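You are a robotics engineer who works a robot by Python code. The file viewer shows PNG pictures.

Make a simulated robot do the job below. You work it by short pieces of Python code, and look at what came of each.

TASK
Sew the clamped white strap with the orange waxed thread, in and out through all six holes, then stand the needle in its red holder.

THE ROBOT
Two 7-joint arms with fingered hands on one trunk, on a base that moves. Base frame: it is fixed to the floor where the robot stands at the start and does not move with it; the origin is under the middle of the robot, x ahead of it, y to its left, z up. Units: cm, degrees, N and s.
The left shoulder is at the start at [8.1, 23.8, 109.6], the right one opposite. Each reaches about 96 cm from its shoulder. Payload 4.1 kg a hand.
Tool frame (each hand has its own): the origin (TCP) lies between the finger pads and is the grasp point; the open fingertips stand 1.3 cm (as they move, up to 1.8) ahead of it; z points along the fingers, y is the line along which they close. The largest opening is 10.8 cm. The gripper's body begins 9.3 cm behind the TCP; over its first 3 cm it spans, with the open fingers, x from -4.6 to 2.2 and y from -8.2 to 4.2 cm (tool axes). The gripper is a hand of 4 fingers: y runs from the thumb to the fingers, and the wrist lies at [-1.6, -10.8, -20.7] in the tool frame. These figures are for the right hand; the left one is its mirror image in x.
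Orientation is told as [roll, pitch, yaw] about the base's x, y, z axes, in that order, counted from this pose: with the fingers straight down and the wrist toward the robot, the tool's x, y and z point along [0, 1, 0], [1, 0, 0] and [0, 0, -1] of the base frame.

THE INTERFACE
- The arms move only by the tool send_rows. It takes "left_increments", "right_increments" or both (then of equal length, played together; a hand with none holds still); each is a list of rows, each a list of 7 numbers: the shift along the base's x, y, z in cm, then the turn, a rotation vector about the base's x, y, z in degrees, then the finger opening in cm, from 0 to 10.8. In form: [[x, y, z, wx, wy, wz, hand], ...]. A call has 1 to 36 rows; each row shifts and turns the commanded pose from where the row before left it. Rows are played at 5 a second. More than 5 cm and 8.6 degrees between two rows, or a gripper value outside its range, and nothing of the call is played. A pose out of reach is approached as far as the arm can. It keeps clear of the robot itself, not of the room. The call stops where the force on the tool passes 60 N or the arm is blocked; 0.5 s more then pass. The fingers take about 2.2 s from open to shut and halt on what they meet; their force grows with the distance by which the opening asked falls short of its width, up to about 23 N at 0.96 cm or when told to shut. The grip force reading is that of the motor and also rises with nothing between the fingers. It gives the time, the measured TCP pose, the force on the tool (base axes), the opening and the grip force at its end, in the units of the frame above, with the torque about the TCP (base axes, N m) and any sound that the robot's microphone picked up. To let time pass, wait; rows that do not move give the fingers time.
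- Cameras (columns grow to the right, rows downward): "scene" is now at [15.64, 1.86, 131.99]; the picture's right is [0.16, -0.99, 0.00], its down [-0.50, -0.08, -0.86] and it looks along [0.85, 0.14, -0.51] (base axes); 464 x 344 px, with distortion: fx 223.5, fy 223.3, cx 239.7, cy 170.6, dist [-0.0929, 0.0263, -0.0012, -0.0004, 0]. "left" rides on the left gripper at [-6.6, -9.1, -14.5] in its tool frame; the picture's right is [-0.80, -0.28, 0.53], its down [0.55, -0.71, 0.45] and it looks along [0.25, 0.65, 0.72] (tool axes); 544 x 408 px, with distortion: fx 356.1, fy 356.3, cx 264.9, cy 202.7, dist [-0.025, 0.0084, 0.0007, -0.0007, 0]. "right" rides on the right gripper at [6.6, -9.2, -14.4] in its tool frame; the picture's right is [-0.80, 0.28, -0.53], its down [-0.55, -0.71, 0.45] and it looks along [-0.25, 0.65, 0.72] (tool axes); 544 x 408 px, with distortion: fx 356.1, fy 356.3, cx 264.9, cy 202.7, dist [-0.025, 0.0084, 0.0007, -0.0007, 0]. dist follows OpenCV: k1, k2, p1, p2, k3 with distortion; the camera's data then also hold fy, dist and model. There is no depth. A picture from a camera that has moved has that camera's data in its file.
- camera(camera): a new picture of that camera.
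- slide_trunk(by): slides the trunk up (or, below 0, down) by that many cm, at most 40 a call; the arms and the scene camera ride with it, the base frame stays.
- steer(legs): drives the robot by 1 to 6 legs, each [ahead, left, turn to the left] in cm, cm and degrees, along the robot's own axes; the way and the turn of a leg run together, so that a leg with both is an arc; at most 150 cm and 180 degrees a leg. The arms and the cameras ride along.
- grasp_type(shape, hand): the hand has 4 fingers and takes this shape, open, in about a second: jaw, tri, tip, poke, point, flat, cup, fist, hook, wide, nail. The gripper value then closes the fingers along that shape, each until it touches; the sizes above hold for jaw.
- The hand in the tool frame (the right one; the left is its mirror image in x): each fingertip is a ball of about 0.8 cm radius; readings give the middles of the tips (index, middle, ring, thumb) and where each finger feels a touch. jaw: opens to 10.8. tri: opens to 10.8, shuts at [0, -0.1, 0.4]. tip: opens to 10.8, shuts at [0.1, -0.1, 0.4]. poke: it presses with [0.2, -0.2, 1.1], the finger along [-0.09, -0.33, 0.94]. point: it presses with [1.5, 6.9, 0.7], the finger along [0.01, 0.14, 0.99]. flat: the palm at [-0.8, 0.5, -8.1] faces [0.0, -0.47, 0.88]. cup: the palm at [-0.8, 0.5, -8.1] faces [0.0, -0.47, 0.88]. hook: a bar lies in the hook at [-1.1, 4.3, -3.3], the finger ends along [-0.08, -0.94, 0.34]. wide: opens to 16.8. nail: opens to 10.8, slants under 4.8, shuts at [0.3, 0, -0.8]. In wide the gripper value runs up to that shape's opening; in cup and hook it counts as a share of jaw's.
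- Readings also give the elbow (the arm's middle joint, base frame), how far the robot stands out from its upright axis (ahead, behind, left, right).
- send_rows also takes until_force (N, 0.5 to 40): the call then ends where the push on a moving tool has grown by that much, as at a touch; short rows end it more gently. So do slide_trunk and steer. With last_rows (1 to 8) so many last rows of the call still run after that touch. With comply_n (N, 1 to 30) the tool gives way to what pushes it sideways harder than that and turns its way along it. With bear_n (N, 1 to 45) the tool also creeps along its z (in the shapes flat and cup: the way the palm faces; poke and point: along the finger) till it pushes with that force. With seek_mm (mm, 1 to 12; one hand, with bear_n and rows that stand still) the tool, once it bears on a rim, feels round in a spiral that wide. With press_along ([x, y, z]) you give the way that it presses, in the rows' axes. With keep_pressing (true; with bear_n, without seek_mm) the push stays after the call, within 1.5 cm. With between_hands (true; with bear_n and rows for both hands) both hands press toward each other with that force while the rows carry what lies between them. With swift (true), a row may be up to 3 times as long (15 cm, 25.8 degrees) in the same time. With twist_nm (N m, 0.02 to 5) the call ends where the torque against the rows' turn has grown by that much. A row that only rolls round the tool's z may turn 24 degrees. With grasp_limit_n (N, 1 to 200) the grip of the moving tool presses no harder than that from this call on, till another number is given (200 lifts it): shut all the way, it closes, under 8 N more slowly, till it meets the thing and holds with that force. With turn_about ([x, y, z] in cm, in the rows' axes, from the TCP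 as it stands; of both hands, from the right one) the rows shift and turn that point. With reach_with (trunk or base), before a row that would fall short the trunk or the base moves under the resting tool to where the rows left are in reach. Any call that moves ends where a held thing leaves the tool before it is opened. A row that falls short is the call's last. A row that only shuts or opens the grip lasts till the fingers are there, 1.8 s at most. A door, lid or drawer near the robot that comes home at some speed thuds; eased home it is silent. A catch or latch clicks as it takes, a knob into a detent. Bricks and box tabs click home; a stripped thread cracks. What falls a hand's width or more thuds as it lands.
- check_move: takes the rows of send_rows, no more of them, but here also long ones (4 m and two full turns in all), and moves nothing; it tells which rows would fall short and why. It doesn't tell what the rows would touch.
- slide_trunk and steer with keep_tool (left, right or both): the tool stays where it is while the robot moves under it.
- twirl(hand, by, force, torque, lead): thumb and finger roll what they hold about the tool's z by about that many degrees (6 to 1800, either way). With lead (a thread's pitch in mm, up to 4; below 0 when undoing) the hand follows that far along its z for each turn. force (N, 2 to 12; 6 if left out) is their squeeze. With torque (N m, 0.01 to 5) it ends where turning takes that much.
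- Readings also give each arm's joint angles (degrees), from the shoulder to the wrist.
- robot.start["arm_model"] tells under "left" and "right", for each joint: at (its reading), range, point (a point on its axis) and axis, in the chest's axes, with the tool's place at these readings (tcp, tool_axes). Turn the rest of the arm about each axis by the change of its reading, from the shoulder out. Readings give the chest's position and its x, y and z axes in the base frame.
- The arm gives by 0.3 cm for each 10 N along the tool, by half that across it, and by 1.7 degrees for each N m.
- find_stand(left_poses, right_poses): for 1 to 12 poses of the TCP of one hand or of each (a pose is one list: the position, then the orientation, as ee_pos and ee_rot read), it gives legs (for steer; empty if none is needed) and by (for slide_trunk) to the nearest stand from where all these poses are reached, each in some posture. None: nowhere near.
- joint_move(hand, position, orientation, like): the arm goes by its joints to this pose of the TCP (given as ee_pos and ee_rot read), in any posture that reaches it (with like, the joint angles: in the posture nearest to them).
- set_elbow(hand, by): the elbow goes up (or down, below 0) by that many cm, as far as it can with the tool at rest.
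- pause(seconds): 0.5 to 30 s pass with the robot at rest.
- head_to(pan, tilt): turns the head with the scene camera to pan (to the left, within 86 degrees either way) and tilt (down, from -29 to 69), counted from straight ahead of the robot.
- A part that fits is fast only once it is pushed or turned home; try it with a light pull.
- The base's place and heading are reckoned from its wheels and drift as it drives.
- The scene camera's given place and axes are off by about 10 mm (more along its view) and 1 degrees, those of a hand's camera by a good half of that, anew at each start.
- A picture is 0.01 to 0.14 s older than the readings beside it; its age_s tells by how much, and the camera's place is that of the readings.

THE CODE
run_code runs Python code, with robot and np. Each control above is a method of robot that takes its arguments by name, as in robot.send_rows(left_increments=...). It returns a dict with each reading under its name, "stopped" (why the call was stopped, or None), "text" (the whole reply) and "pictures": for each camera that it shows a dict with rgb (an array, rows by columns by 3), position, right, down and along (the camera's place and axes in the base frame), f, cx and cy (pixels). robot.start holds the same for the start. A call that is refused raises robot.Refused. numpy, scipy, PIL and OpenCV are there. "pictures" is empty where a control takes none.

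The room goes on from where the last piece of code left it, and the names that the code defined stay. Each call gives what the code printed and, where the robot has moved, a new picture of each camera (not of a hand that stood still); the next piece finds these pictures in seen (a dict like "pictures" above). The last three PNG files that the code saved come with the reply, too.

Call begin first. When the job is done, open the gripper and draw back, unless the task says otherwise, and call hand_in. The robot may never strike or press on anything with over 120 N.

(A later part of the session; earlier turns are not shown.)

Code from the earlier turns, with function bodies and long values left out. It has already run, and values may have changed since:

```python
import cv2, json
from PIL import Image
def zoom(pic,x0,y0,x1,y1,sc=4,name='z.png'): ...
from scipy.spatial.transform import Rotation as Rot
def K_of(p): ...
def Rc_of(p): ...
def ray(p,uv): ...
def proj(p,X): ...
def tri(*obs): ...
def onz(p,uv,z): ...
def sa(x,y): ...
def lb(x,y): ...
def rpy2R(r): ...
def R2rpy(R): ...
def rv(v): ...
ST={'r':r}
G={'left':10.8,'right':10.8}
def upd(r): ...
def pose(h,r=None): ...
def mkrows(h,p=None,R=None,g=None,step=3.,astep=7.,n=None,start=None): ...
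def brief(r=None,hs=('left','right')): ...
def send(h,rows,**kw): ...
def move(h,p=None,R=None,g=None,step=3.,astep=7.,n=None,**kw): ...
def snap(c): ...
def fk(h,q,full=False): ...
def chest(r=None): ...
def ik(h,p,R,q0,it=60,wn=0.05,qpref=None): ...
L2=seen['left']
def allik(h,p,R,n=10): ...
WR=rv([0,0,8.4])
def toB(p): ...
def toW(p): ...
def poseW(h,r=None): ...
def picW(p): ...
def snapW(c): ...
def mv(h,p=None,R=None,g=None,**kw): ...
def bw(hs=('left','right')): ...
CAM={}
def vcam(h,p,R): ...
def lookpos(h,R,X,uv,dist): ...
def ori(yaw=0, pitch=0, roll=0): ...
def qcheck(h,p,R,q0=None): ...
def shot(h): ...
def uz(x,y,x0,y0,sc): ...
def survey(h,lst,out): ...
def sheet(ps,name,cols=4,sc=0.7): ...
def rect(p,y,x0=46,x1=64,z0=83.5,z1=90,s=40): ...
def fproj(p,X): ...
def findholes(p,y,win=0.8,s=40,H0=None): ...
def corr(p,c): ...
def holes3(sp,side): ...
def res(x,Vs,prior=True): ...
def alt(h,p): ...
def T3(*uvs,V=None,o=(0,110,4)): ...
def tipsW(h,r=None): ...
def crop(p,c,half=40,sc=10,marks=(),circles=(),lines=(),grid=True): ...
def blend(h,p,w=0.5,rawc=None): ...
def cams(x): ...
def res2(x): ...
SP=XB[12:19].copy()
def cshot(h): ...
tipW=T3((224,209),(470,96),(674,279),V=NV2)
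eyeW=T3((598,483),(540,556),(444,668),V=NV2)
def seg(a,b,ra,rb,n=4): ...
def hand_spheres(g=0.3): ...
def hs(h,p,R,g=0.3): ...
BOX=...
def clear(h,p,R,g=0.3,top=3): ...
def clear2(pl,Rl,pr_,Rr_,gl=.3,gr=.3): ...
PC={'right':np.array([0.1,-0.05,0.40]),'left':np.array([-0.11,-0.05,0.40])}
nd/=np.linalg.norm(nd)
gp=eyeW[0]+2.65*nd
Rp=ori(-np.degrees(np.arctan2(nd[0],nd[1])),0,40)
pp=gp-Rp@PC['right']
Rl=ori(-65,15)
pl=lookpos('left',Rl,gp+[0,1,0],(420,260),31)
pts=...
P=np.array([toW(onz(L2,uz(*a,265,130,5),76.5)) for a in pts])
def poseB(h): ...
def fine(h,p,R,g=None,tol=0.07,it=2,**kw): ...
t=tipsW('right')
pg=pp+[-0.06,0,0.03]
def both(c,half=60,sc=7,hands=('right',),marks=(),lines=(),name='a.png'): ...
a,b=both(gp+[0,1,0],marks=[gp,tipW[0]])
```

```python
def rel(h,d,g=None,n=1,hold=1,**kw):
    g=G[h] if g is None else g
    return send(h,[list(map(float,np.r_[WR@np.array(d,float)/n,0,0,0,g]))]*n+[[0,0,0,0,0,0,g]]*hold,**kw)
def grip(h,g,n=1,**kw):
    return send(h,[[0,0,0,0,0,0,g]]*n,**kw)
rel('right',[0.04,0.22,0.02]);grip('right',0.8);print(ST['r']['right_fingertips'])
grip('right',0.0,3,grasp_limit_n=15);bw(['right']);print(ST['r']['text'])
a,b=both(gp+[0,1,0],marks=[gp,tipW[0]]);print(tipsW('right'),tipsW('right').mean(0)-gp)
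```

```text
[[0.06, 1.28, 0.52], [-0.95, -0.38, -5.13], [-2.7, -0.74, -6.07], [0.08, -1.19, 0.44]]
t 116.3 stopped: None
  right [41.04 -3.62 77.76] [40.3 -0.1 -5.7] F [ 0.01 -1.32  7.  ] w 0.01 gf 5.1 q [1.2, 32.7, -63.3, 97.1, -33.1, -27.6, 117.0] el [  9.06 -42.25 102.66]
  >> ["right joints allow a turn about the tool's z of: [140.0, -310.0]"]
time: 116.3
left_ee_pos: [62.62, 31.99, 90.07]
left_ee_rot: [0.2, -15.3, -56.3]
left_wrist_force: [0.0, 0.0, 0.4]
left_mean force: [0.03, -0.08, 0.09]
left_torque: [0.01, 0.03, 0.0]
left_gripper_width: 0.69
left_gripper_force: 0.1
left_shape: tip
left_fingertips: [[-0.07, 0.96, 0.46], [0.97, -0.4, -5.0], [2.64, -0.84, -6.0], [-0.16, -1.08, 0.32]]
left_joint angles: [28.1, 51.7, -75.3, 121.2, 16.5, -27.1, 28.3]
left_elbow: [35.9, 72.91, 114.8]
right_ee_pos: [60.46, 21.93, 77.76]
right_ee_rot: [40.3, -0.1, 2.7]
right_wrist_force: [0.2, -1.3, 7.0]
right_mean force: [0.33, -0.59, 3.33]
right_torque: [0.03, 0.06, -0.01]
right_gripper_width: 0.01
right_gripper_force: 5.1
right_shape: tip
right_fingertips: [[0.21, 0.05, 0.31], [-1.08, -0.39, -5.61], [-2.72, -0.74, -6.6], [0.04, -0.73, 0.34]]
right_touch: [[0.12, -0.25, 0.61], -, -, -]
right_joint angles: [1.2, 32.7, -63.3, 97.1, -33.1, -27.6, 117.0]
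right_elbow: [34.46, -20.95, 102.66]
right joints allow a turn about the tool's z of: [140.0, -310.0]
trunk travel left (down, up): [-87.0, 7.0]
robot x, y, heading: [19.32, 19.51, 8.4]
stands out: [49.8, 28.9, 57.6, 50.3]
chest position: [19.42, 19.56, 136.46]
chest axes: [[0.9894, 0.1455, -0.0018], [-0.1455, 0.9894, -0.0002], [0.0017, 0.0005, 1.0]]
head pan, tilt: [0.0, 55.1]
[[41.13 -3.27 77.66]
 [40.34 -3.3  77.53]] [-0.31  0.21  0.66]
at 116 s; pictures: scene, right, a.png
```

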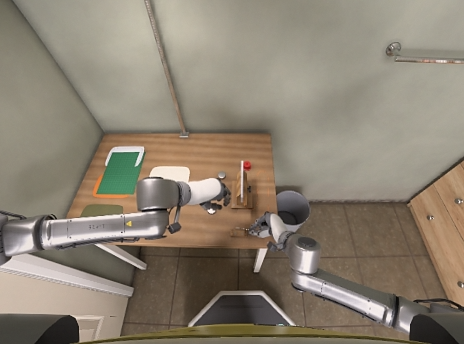

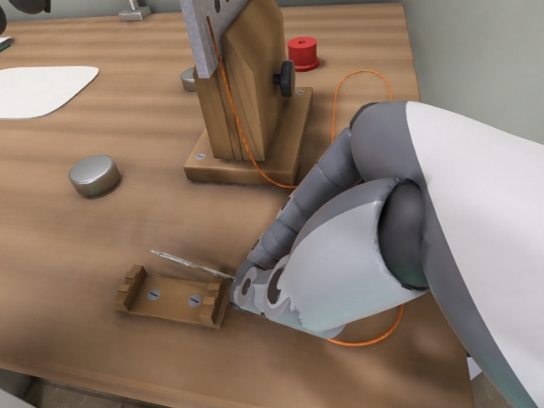

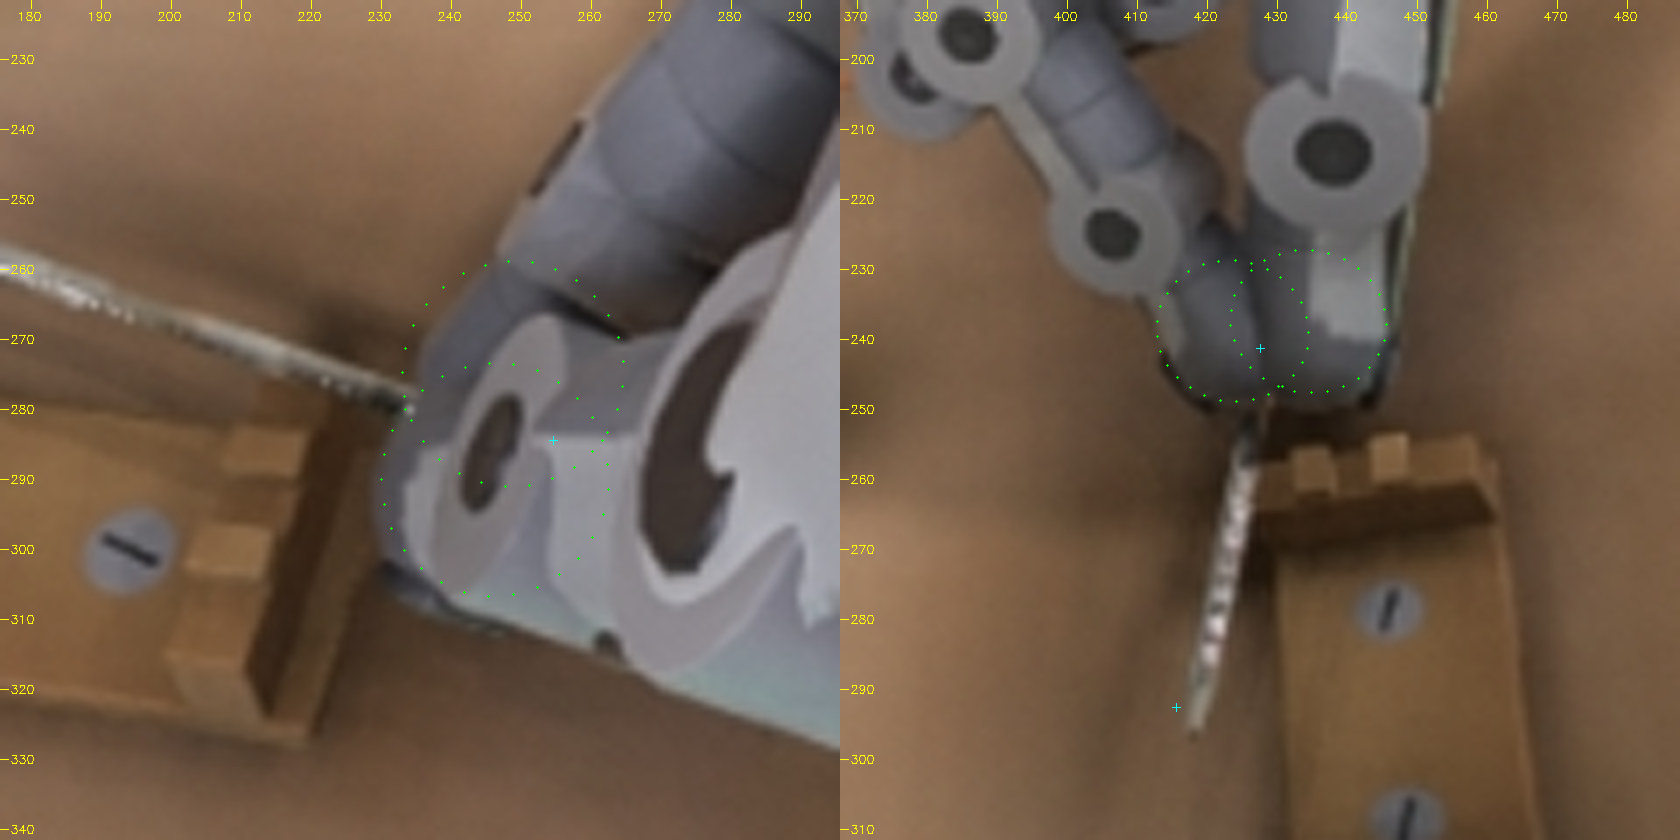

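```python
def tch(h):
    r=ST['r'];print(h,'tips',r[h+'_fingertips'][0],r[h+'_fingertips'][3],'touch',r.get(h+'_touch'),'w',r[h+'_gripper_width'],'gf',r[h+'_gripper_force'],'F',np.array(r[h+'_wrist_force'])@WR, 'mean',None if h+'_mean force' not in r else np.array(r[h+'_mean force'])@WR)
upd(robot.pause(seconds=0.5));tch('right')
rel('right',[0,0,0.25],g=1.3,hold=3);tch('right');bw(['right'])
a,b=both(gp+[0,1,0],marks=[gp,tipW[0]]);print(tipsW('right'),tipsW('right').mean(0)-gp)
```

```text
right tips [0.21, 0.05, 0.31] [0.04, -0.73, 0.34] touch [[0.15, -0.21, 0.58], None, None, None] w 0.01 gf 4.8 F [-1.55 -2.3   7.2 ] mean [-0.48 -1.3   7.23]
right tips [0.1, 1.42, 0.42] [0.02, -1.41, 0.31] touch None w 1.21 gf 0.0 F [-0.56  0.29  0.3 ] mean [-0.05 -0.05  0.24]
t 117.8 stopped: None
  right [41.05 -3.61 77.71] [40.3  0.  -5.7] F [-0.56  0.29  0.3 ] w 1.21 gf 0.0 q [1.2, 32.7, -63.4, 97.2, -33.0, -27.9, 116.9] el [  9.01 -42.08 102.51]
  >> ["right joints allow a turn about the tool's z of: [140.0, -310.0]"]
[[42.5  -3.4  77.45]
 [39.67 -3.25 77.49]] [0.04 0.17 0.53]
at 118 s; pictures: scene, right, a.png
```

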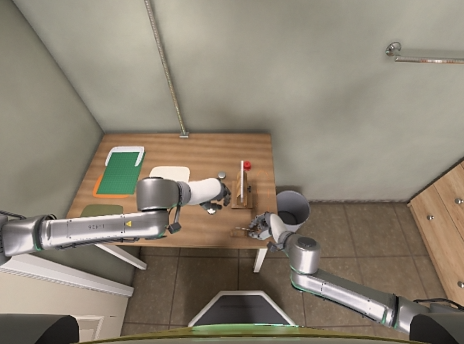

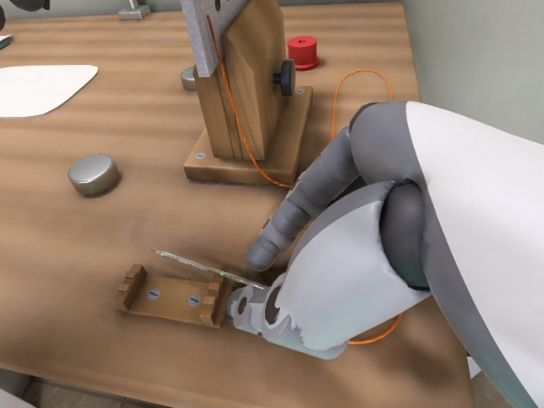

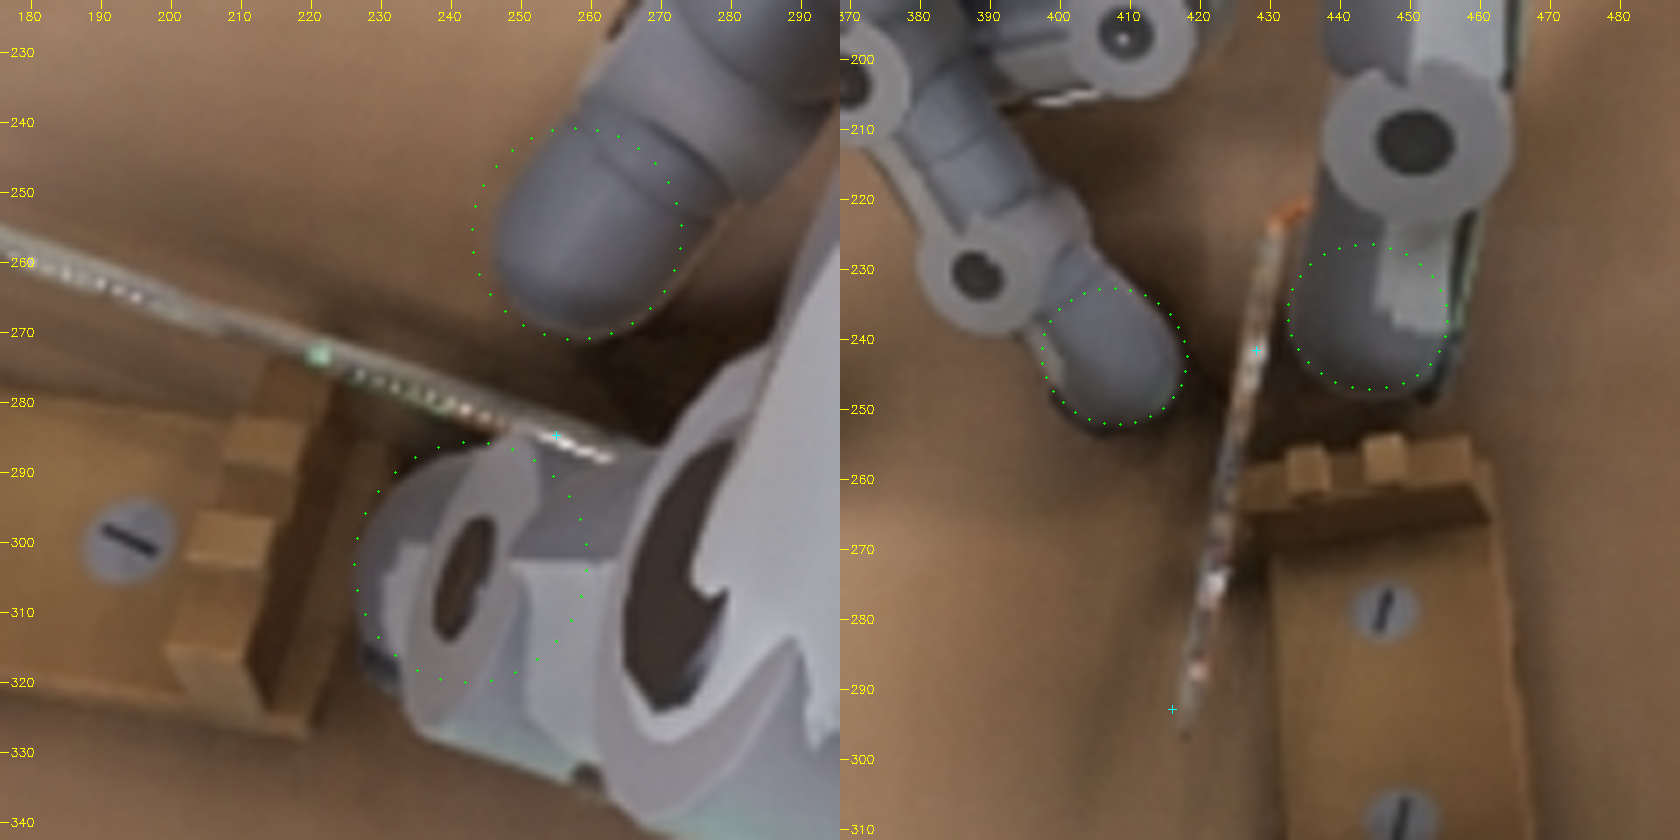

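```python
rel('right',[0,-0.5,2.5],n=2)
for g in [0.3,0.15,0.0]:
    grip('left',1.2);grip('left',g,3);print(g,end=' ');tch('left')
grip('left',1.2);grip('left',0,6,grasp_limit_n=5);tch('left')
upd(robot.grasp_type(shape='nail',hand='left'));G['left']=10.8
for g in [3,1.5,0.8,0.3,0]:
    grip('left',g,3);print(g,end=' ');tch('left')
print(ST['r']['left_fingertips'])
```

```text
0.3 left tips [-0.13, 0.89, 0.45] [-0.05, -0.87, 0.29] touch None w 0.24 gf 0.1 F [-0.1   0.72  0.6 ] mean [ 0.08  0.1  -0.21]
0.15 left tips [-0.2, 0.5, 0.48] [-0.27, -0.5, 0.25] touch None w 0.0 gf 23.0 F [ 0.6 -0.7  0.2] mean [0.12 0.21 0.1 ]
0.0 left tips [-0.17, 0.24, 0.38] [-0.09, -0.72, 0.26] touch None w 0.0 gf 23.2 F [ 1.07 -0.26  0.2 ] mean [ 0.08 -0.23 -0.04]
left tips [-0.16, 0.49, 0.33] [-0.13, -0.83, 0.48] touch None w 0.01 gf 5.1 F [-0.35  1.06  0.6 ] mean [-0.18 -0.    0.07]
3 left tips [-0.21, 2.16, -0.8] [0.01, -2.38, -0.9] touch None w 3.03 gf 0.0 F [-0.24 -0.27  0.  ] mean [ 0.    0.23 -0.05]
1.5 left tips [-0.3, 1.63, -0.73] [-0.03, -1.66, -0.9] touch None w 1.63 gf 0.1 F [-0.23 -0.17 -0.2 ] mean [0.21 0.11 0.02]
0.8 left tips [-0.24, 1.2, -0.73] [-0.08, -1.3, -0.83] touch None w 0.75 gf 0.1 F [ 0.26  1.07 -0.6 ] mean [0.21 0.09 0.06]
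0.3 left tips [-0.28, 0.99, -0.61] [-0.22, -0.93, -0.86] touch None w 0.27 gf 0.1 F [-0.32  0.55 -0.1 ] mean [-0.07 -0.12 -0.13]
0 left tips [-0.37, 0.62, -0.77] [-0.29, -0.63, -0.92] touch None w 0.0 gf 5.2 F [ 0.47  0.44 -0.3 ] mean [0.08 0.35 0.14]
[[-0.37, 0.62, -0.77], [0.88, -0.36, -5.56], [2.79, -0.64, -6.54], [-0.29, -0.63, -0.92]]
at 136 s; pictures: scene, right, left
```

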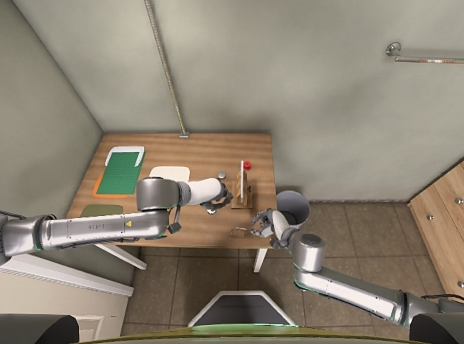

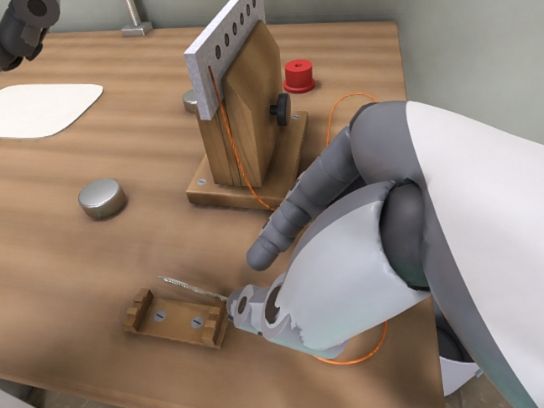

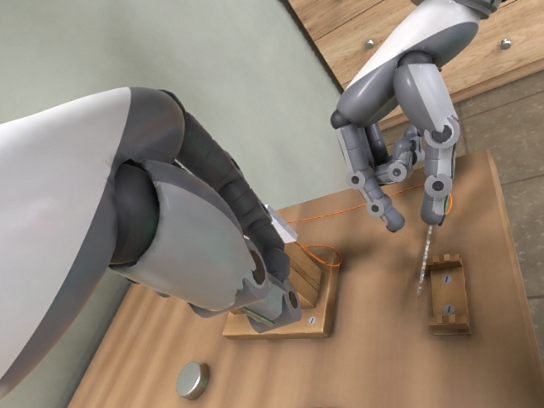

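```python
mv('right',[42,-14,92],Rp)
PLs=np.array([52,8,102.]);RLs=ori(0,0,-20)
mv('left',PLs,RLs,g=0.8)
best=[]
for yaw in range(30,120,10):
  for pit in range(20,100,10):
    for uv in [(70,230),(80,120),(90,330)]:
      for d in (12,14,16):
        R=ori(yaw,pit);p=lookpos('right',R,PLs,uv,d);v=PLs-vcam('right',p,R)['position'];v/=np.linalg.norm(v)
        al=v@RLs[:,0]
        if al>0.97:
            c2=clear2(PLs,RLs,p,R,0.8,1.3)[0];c1=clear('right',p,R)[0][0]
            if c2>2 and c1>3: best.append((d,round(al,3),yaw,pit,uv,c2,c1))
best.sort(key=lambda a:(a[0],-a[1]));print(best[:8])
```

```text
[(12, np.float64(0.997), 70, 30, (80, 120), 3.6, 10.97), (12, np.float64(0.994), 80, 30, (80, 120), 3.19, 11.88), (12, np.float64(0.989), 70, 40, (80, 120), 3.63, 11.42), (12, np.float64(0.988), 80, 40, (80, 120), 3.34, 12.13), (12, np.float64(0.978), 70, 50, (70, 230), 2.39, 14.44), (12, np.float64(0.977), 70, 20, (80, 120), 3.42, 10.47), (12, np.float64(0.975), 70, 40, (70, 230), 2.22, 14.45), (12, np.float64(0.974), 60, 30, (80, 120), 4.02, 10.24)]
at 140 s; pictures: scene, right, left
```

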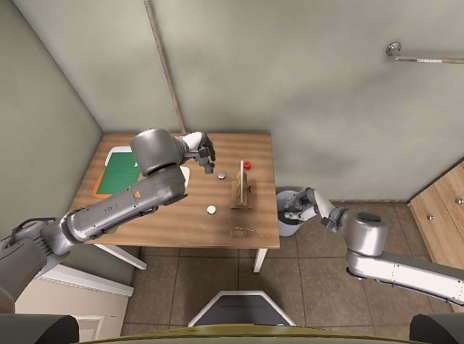

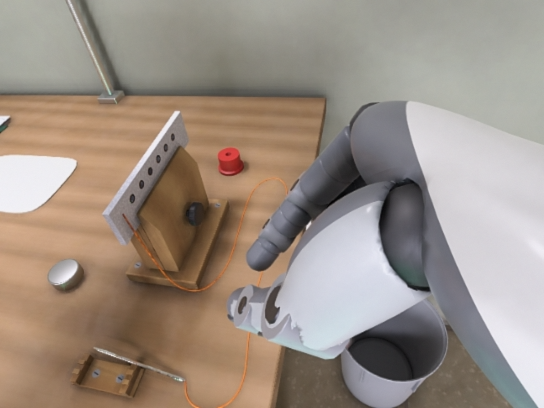

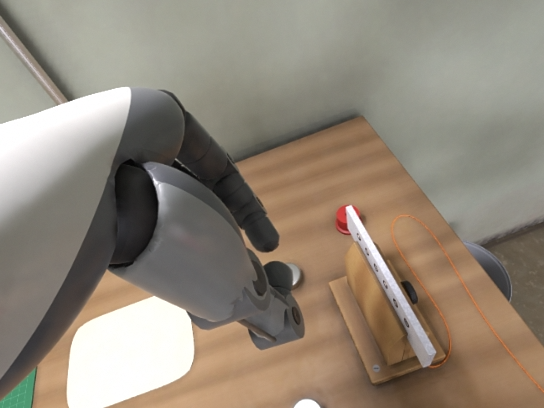

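```python
R=ori(70,30);p=lookpos('right',R,PLs,(80,120),13.5);print(p,clear2(PLs,RLs,p,R,0.8,1.3))
mv('right',p+[2,-10,0],R);mv('right',p,R,step=2);bw()
def toolview(pic,h,s=130):
    P,R=poseW(h);ys=np.arange(-2.6,2.6,1/s);zs=np.arange(-2.6,1.6,1/s);Y,Z=np.meshgrid(ys,zs)
    Q=P+np.stack([np.full(Y.size,PC[h][0]),Y.ravel(),Z.ravel()],1)@R.T
    uv=fproj(pic,Q).reshape(Y.shape+(2,)).astype(np.float32);im=cv2.remap(pic['rgb'],uv[...,0],uv[...,1],cv2.INTER_CUBIC)
    im=(255*(im/255.)**0.6).astype(np.uint8)
    for t in np.array(ST['r'][h+'_fingertips'])[[0,3]]: cv2.drawMarker(im,(int((t[1]+2.6)*s),int((t[2]+2.6)*s)),(0,255,0),cv2.MARKER_CROSS,12,1)
    cv2.drawMarker(im,(int(2.6*s),int(2.6*s)),(255,0,0),cv2.MARKER_CROSS,12,1)
    return im
ims=[]
for g in [0.8,0.3,0]:
    grip('left',g,2);ims.append(toolview(cshot('right'),'left'));tch('left')
grip('left',0.8)
sheet(ims,'a.png',2,1)
```

```text
[62.5   7.54 99.19] (4.02, (7, 9))
t 145.1 stopped: None
  left [ 51.96   8.08 101.98] [-20.1   0.1  -0.1] F [-0.78  0.22 -0.2 ] w 0.76 gf 0.1 q [24.1, 37.1, -49.3, 132.2, 15.1, -81.7, 77.1] el [ 24.59  43.67 108.61]
  right [62.63  7.49 99.19] [ -0.2 -30.   70.2] F [ 0.47  0.44 -0.3 ] w 1.21 gf 0.1 q [55.3, 36.1, -82.9, 84.1, -21.6, 6.2, 84.2] el [ 39.47 -38.7  120.3 ]
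  >> ["right joints allow a turn about the tool's z of: [120.0, -290.0]"]
left tips [-0.31, 1.26, -0.68] [-0.15, -1.28, -0.93] touch None w 0.76 gf 0.1 F [-0.54 -0.22 -0.1 ] mean [-0.18  0.24 -0.06]
left tips [-0.32, 1.02, -0.7] [-0.21, -1.0, -0.79] touch None w 0.23 gf 0.0 F [-0.11 -0.08  0.7 ] mean [-0.03  0.   -0.08]
left tips [-0.46, 0.6, -0.71] [-0.41, -0.64, -0.94] touch None w 0.02 gf 5.0 F [ 0.18 -0.13 -0.2 ] mean [-0.26  0.08  0.05]
at 148 s; pictures: scene, right, a.png
```

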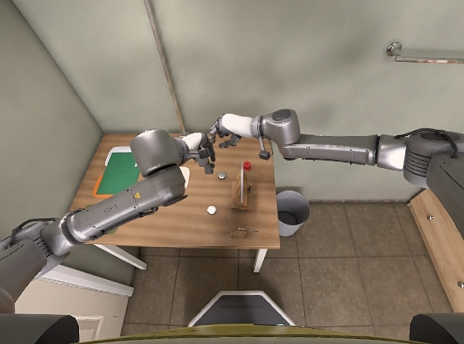

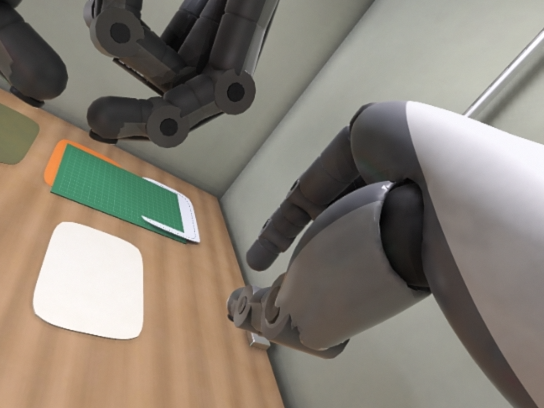

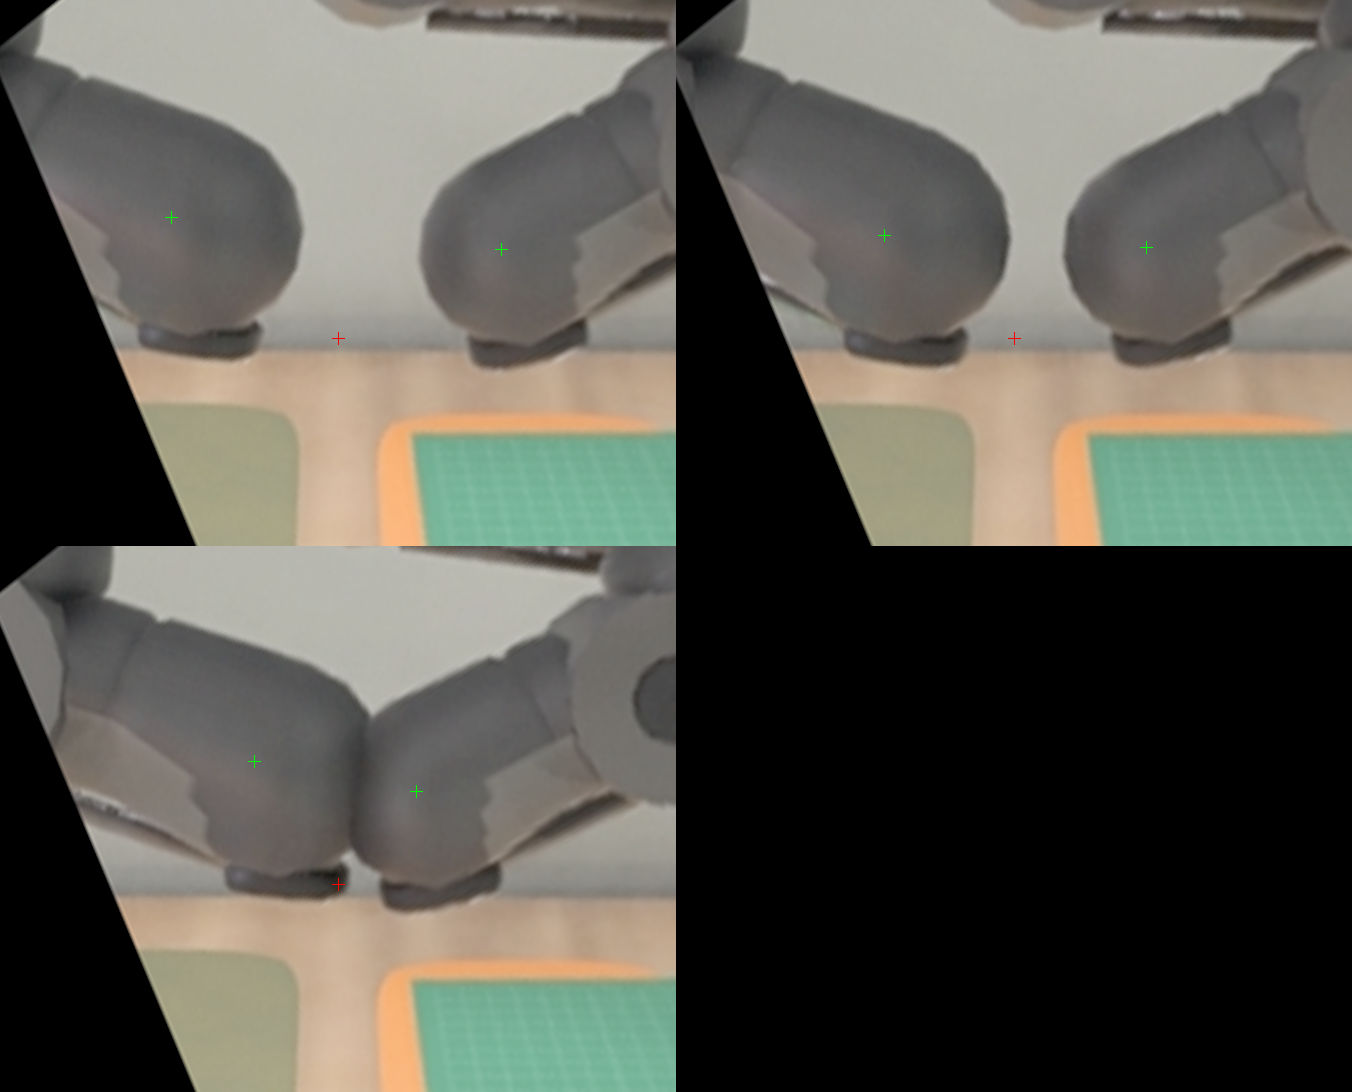

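```python
from scipy.ndimage import gaussian_filter,map_coordinates
def nline(p,A,B,win=0.5,rad=0.135):
    # fit the needle between 3D guesses A,B in picture p; returns plane normal, score, strip
    A=np.array(A,float);B=np.array(B,float);d=(B-A);Ln=np.linalg.norm(d);d/=Ln
    n=np.cross(d,(A+B)/2-p['position']);n/=np.linalg.norm(n)
    ts=np.linspace(0,1,int(Ln*16));st=0.0125;os_=np.arange(-win-0.4,win+0.4+1e-6,st)
    Q=A+ts[None,:,None]*(B-A)+os_[:,None,None]*n
    uv=fproj(p,Q.reshape(-1,3)).reshape(len(os_),len(ts),2).astype(np.float32)
    im=cv2.remap(p['rgb'],uv[...,0],uv[...,1],cv2.INTER_CUBIC)
    ok=(uv[...,0]>1)&(uv[...,0]<542)&(uv[...,1]>1)&(uv[...,1]<406)
    lab=cv2.cvtColor(im,cv2.COLOR_RGB2LAB).astype(np.float32)*[0.5,2,2]
    lab=gaussian_filter(lab,(1.5,0.7,0));k=int(round(rad/st));m=int(round(0.06/st))
    sh=lambda a,s:np.roll(a,s,0)
    e1=np.linalg.norm(sh(lab,k+m)-sh(lab,k-m),axis=2);e2=np.linalg.norm(sh(lab,-k-m)-sh(lab,-k+m),axis=2)
    E=np.sqrt(np.minimum(e1,30)*np.minimum(e2,30))*ok
    c=np.arange(-win,win+1e-6,st);a_,b_=np.meshgrid(c,c,indexing='ij')
    idx=np.round((a_[...,None]*(1-ts)+b_[...,None]*ts-os_[0])/st).astype(int)
    Sx=gaussian_filter(E[idx,np.arange(len(ts))].mean(-1),2);i,j=np.unravel_index(Sx.argmax(),Sx.shape)
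    A2=A+c[i]*n;B2=B+c[j]*n
    return A2,B2,float(Sx.max()),(c[i],c[j])
def fit3(views,A,B,win=0.5,prior=0.02,verbose=True):
    # views: list of (pic,t0,t1) with t along A->B in cm
    A=np.array(A,float);B=np.array(B,float)
    for it in range(2):
        d=(B-A);Ln=np.linalg.norm(d);d/=Ln;u=np.cross(d,[0.31,0.1,0.9]);u/=np.linalg.norm(u);v=np.cross(d,u);M=[];y=[]
        for p,t0,t1 in views:
            a,b,sc,off=nline(p,A+t0*d,A+t1*d,win if it==0 else 0.15)
            n=np.cross(b-a,a-p['position']);n/=np.linalg.norm(n)
            if verbose: print('  view',round(sc,1),np.round(off,2),end=';')
            for t,X_ in [(t0,a),(t1,b)]:
                s=t/Ln;M.append([(1-s)*(n@u),(1-s)*(n@v),s*(n@u),s*(n@v)]);y.append(n@(X_-(A+t*d)))
        x=np.linalg.lstsq(np.vstack([M,prior*np.eye(4)]),np.r_[y,np.zeros(4)],rcond=None)[0]
        A=A+x[0]*u+x[1]*v;B=B+x[2]*u+x[3]*v
        if verbose: print()
    return A,B
mv('right',p+[2,-12,0],R)
mv('left',[50,20,100],ori(-30,10,-10));upd(robot.grasp_type(shape='tip',hand='left'));grip('left',1.3)
NV3=[]
for yaw,pit,rol,uv,d in [(80,-10,0,(125,240),26),(0,10,25,(125,260),24)]:
    R=ori(yaw,pit,rol);p=lookpos('right',R,[41.2,-2,77.3],uv,d);print(p,clear('right',p,R,1.3))
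    if not NV3: mv('right',p+[-3,-6,8],R)
    mv('right',p,R,step=2.5);upd(robot.pause(seconds=0.5));NV3.append(cshot('right'))
E0,T0=fit3([(q,0.5,8) for q in NV3],eyeW[0],eyeW[0]+8.6*nd);print(E0,T0)
sheet([crop(q,fproj(q,(E0+T0)/2)[0],70,6,marks=[E0,T0],lines=[(E0,T0)]) for q in NV3],'a.png',2,1)
```

```text
[47.76 -3.58 86.53] [(-0.69, 'strap'), (1.81, 'clampT'), (2.12, 'clamp')]
[ 39.67 -10.63  81.52] [(4.19, 'table'), (8.02, 'rest'), (10.68, 'base')]
  view 21.5 [-0.12  0.06];  view 20.1 [-0.06  0.14];
  view 21.5 [0. 0.];  view 20.1 [ 0.   -0.01];
[40.93 -6.   76.07] [41.54  2.21 78.56]
at 163 s; pictures: scene, right, left, a.png
```

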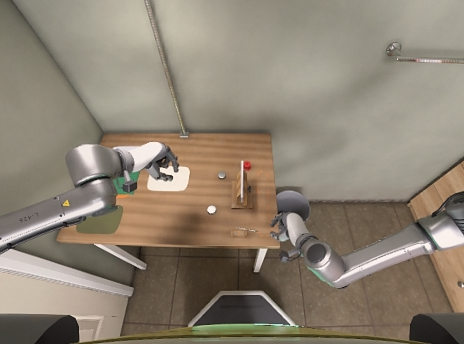

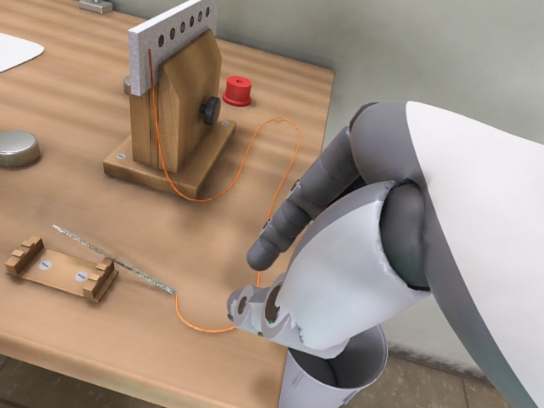

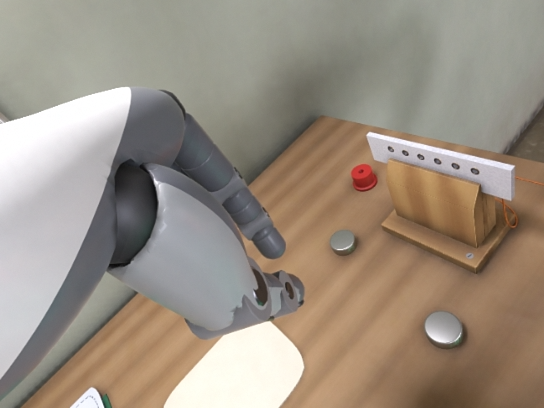

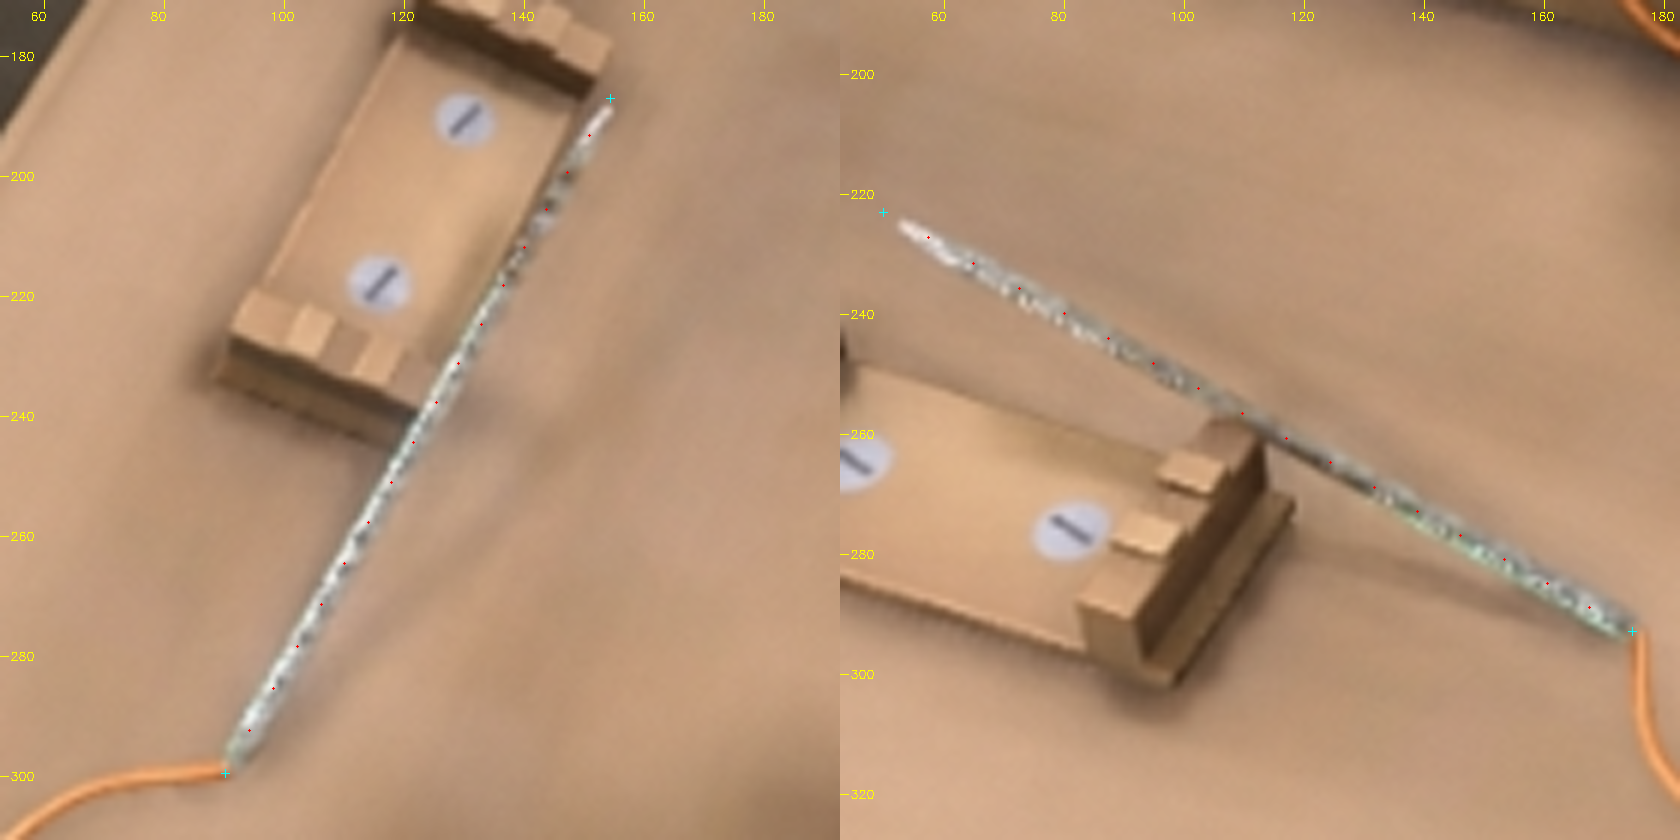

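```python
for h in ['right','left']:
    q=cshot(h);H=holes3(SP,h)
    if h=='left':
        uv,o,vis,sc=findholes(q,H[:,1].mean(),0.5,H0=H[:,[0,2]]);print(h,(o-H).mean(0),sc)
Image.fromarray(np.hstack([NV3[0]['rgb'],crop(NV3[1],(175,50),51,4,marks=list(holes3(SP,'right')))])).save('a.png')
def pathclear(h,p,R,g,n=14):
    p0,R0_=poseW(h);w=Rot.from_matrix(R@R0_.T).as_rotvec(degrees=True);o='left' if h=='right' else 'right';po,Ro=poseW(o);e=[];c=[]
    for t in np.linspace(0,1,n)[1:]:
        pt=p0+(p-p0)*t;Rt=rv(w*t)@R0_;e.append(clear(h,pt,Rt,g,1)[0])
        c.append(clear2(pt,Rt,po,Ro,g,G[o])[0] if h=='left' else clear2(po,Ro,pt,Rt,G[o],g)[0])
    return min(e),min(c)
def mv(h,p=None,R=None,g=None,m=1.0,m2=1.0,**kw):
    p0,R0_=poseW(h);p=p0 if p is None else np.array(p,float);R=R0_ if R is None else R
    e,c=pathclear(h,p,R,max(G[h],g or 0));assert e[0]>=m and c>=m2,('clearance',e,c)
    return move(h,toB(p),WR@R,g,**kw)
nd=(T0-E0)/np.linalg.norm(T0-E0);T0=E0+8.5*nd
gl=T0-2.1*nd;print(gl)
Rg=ori(-np.degrees(np.arctan2(nd[0],nd[1])),0,-20);pg=gl-Rg@PC['left'];print(pg,clear('left',pg,Rg,1.3),qcheck('left',pg,Rg))
for yaw,pit,uv,d in [(80,40,(120,280),26),(70,45,(120,330),26),(60,45,(120,330),26)]:
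    R=ori(yaw,pit);p=lookpos('right',R,gl,uv,d);print(p,vcam('right',p,R)['position'],clear('right',p,R,1.3),clear2(pg,Rg,p,R,1.3,1.3),qcheck('right',p,R))
```

```text
left [ 0.1   0.   -0.06] [0.71 0.67 0.62 0.62 0.62 0.53]
[41.39  0.11 77.92]
[41.45  0.35 78.26] [(-0.56, 'rest'), (1.07, 'table'), (2.45, 'strap')] (array([ -1.,  19., -57., 103., -14., -52.,  69.]), np.float64(0.0), 41, array([ 8.24, 34.11, 99.53]))
[45.76 -6.99 85.64] [ 36.49 -21.91  90.85] [(4.55, 'strap'), (4.9, 'clamp'), (5.56, 'clampT')] (5.36, (8, 0)) (array([  73.,   31., -146.,   77., -103.,  -65.,  172.]), np.float64(4.14), 0, array([ 44.05, -34.82, 127.23]))
[43.08 -6.4  87.35] [ 31.22 -19.84  91.13] [(5.59, 'strap'), (7.46, 'clamp'), (7.51, 'clampT')] (5.33, (9, 0)) (array([  60.,   44., -125.,   87., -108.,  -54.,  172.]), np.float64(0.49), 0, array([ 38.26, -43.85, 123.45]))
[41.92 -6.59 87.35] [ 27.91 -17.77  91.13] [(6.48, 'strap'), (8.35, 'clamp'), (8.44, 'clampT')] (5.77, (34, 0)) (array([  47.,   50., -111.,   93., -105.,  -47.,  162.]), np.float64(0.0), 10, array([ 32.39, -48.23, 119.63]))
at 163 s; pictures: a.png
```

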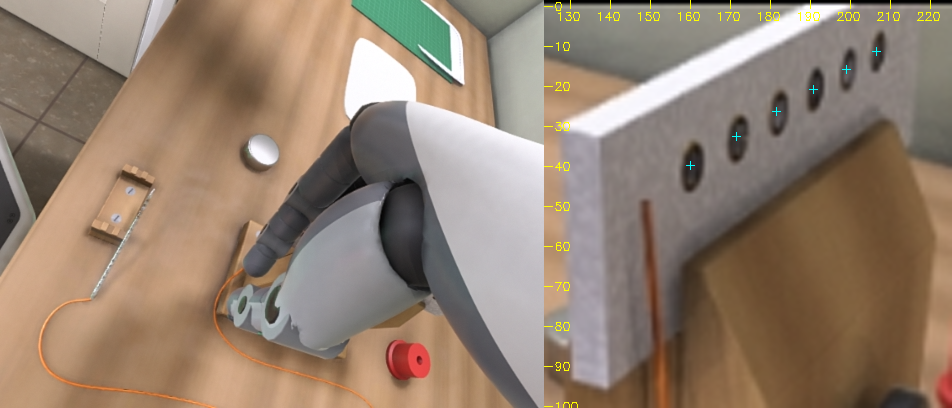

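```python
del BOX['rest']
BOX['post1']=([38.85,-2.1,76],[41.3,-1.45,77.7]);BOX['post2']=([38.85,3.0,76],[41.35,3.65,77.7]);BOX['restb']=([38.85,-2.1,76],[41.35,3.65,76.55])
gl=T0-2.0*nd;pg=gl-Rg@PC['left'];print(clear('left',pg,Rg,1.3),clear2(pg,Rg,*poseW('right'),1.3,1.3))
mv('left',pg+[-1,6,12],Rg);mv('left',pg+[0,0.5,2.5],Rg,step=2);print(fine('left',pg+[0,0.5,2.5],Rg))
mv('left',pg,Rg,step=0.6,m=0.3,until_force=4);print(fine('left',pg,Rg,until_force=4));bw();tch('left')
a,b=both(gl,hands=('left',),marks=[gl,T0],lines=[(E0,T0)]);print(tipsW('left').mean(0)-gl)
```

```text
[(0.62, 'restb'), (0.97, 'post1'), (1.1, 'table')] (6.37, (44, 44))
[ 0.01 -0.01  0.11]
[-0.01  0.06  0.04]
t 171.8 stopped: None
  left [41.48  0.43 78.31] [-20.   -0.1  -4.1] F [-0.1   0.01  0.4 ] w 1.37 gf 0.0 q [0.6, 21.0, -58.9, 103.9, -15.0, -51.9, 72.6] el [ 9.12 34.89 99.64]
  right [ 39.91 -10.69  81.32] [25.  -8.2 -4.2] F [-0.67 -0.41 -0.2 ] w 1.21 gf 0.1 q [39.0, 47.4, -114.2, 110.4, -38.3, -63.9, 149.9] el [ 28.91 -47.74 115.47]
  >> ["left joints allow a turn about the tool's z of: [350.0, -60.0]"]
left tips [-0.15, 1.34, 0.46] [-0.1, -1.53, 0.27] touch None w 1.37 gf 0.0 F [-0.1   0.01  0.4 ] mean None
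[-0.03 -0.02  0.06]
at 172 s; pictures: scene, left, a.png
```

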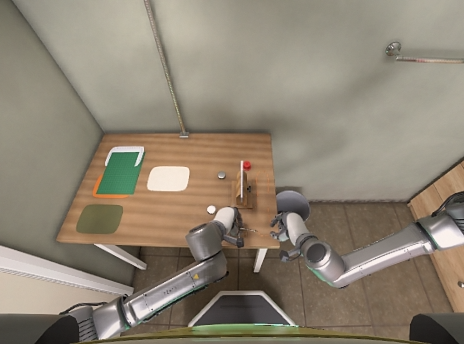

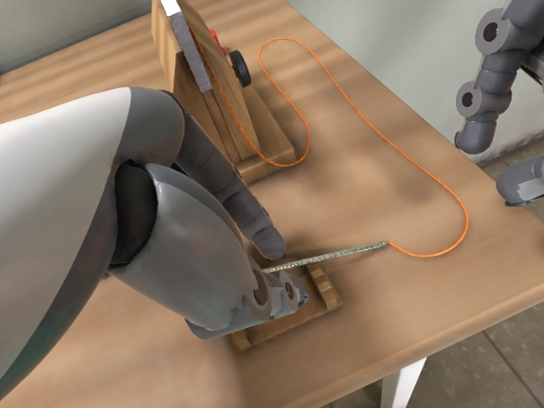

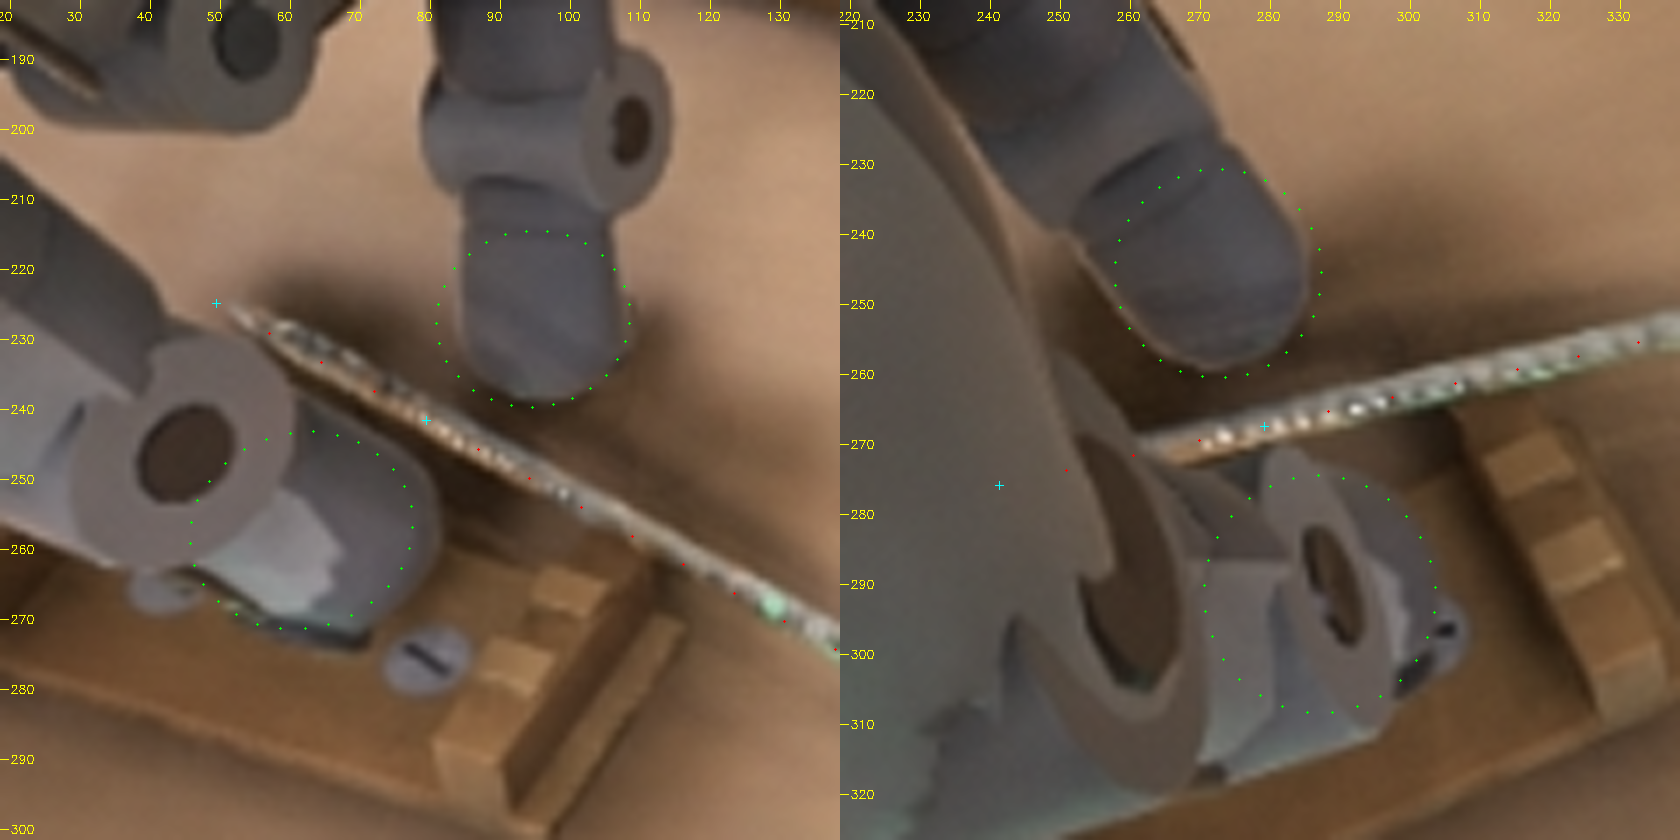

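```python
rel('left',[0,0,-0.12]);print(tipsW('left').mean(0)-gl)
grip('left',0.7,2);tch('left')
grip('left',0.22,2,grasp_limit_n=4);tch('left')
a,b=both(gl,hands=('left',),marks=[gl,T0],lines=[(E0,T0)]);print(tipsW('left').mean(0)-gl)
```

```text
[ 0.04 -0.03 -0.03]
left tips [-0.09, 1.04, 0.41] [-0.11, -1.11, 0.35] touch None w 0.54 gf 0.1 F [-0.51 -0.73 -0.4 ] mean [-0.01 -0.25  0.17]
left tips [-0.13, 0.85, 0.45] [-0.13, -0.68, 0.24] touch [[-0.04, 0.23, 0.28], None, None, [-0.1, 0.02, 0.35]] w 0.55 gf 4.6 F [-0.2   0.03  0.7 ] mean [-0.11 -0.06  0.01]
[ 0.22 -0.04  0.  ]
at 175 s; pictures: scene, left, a.png
```

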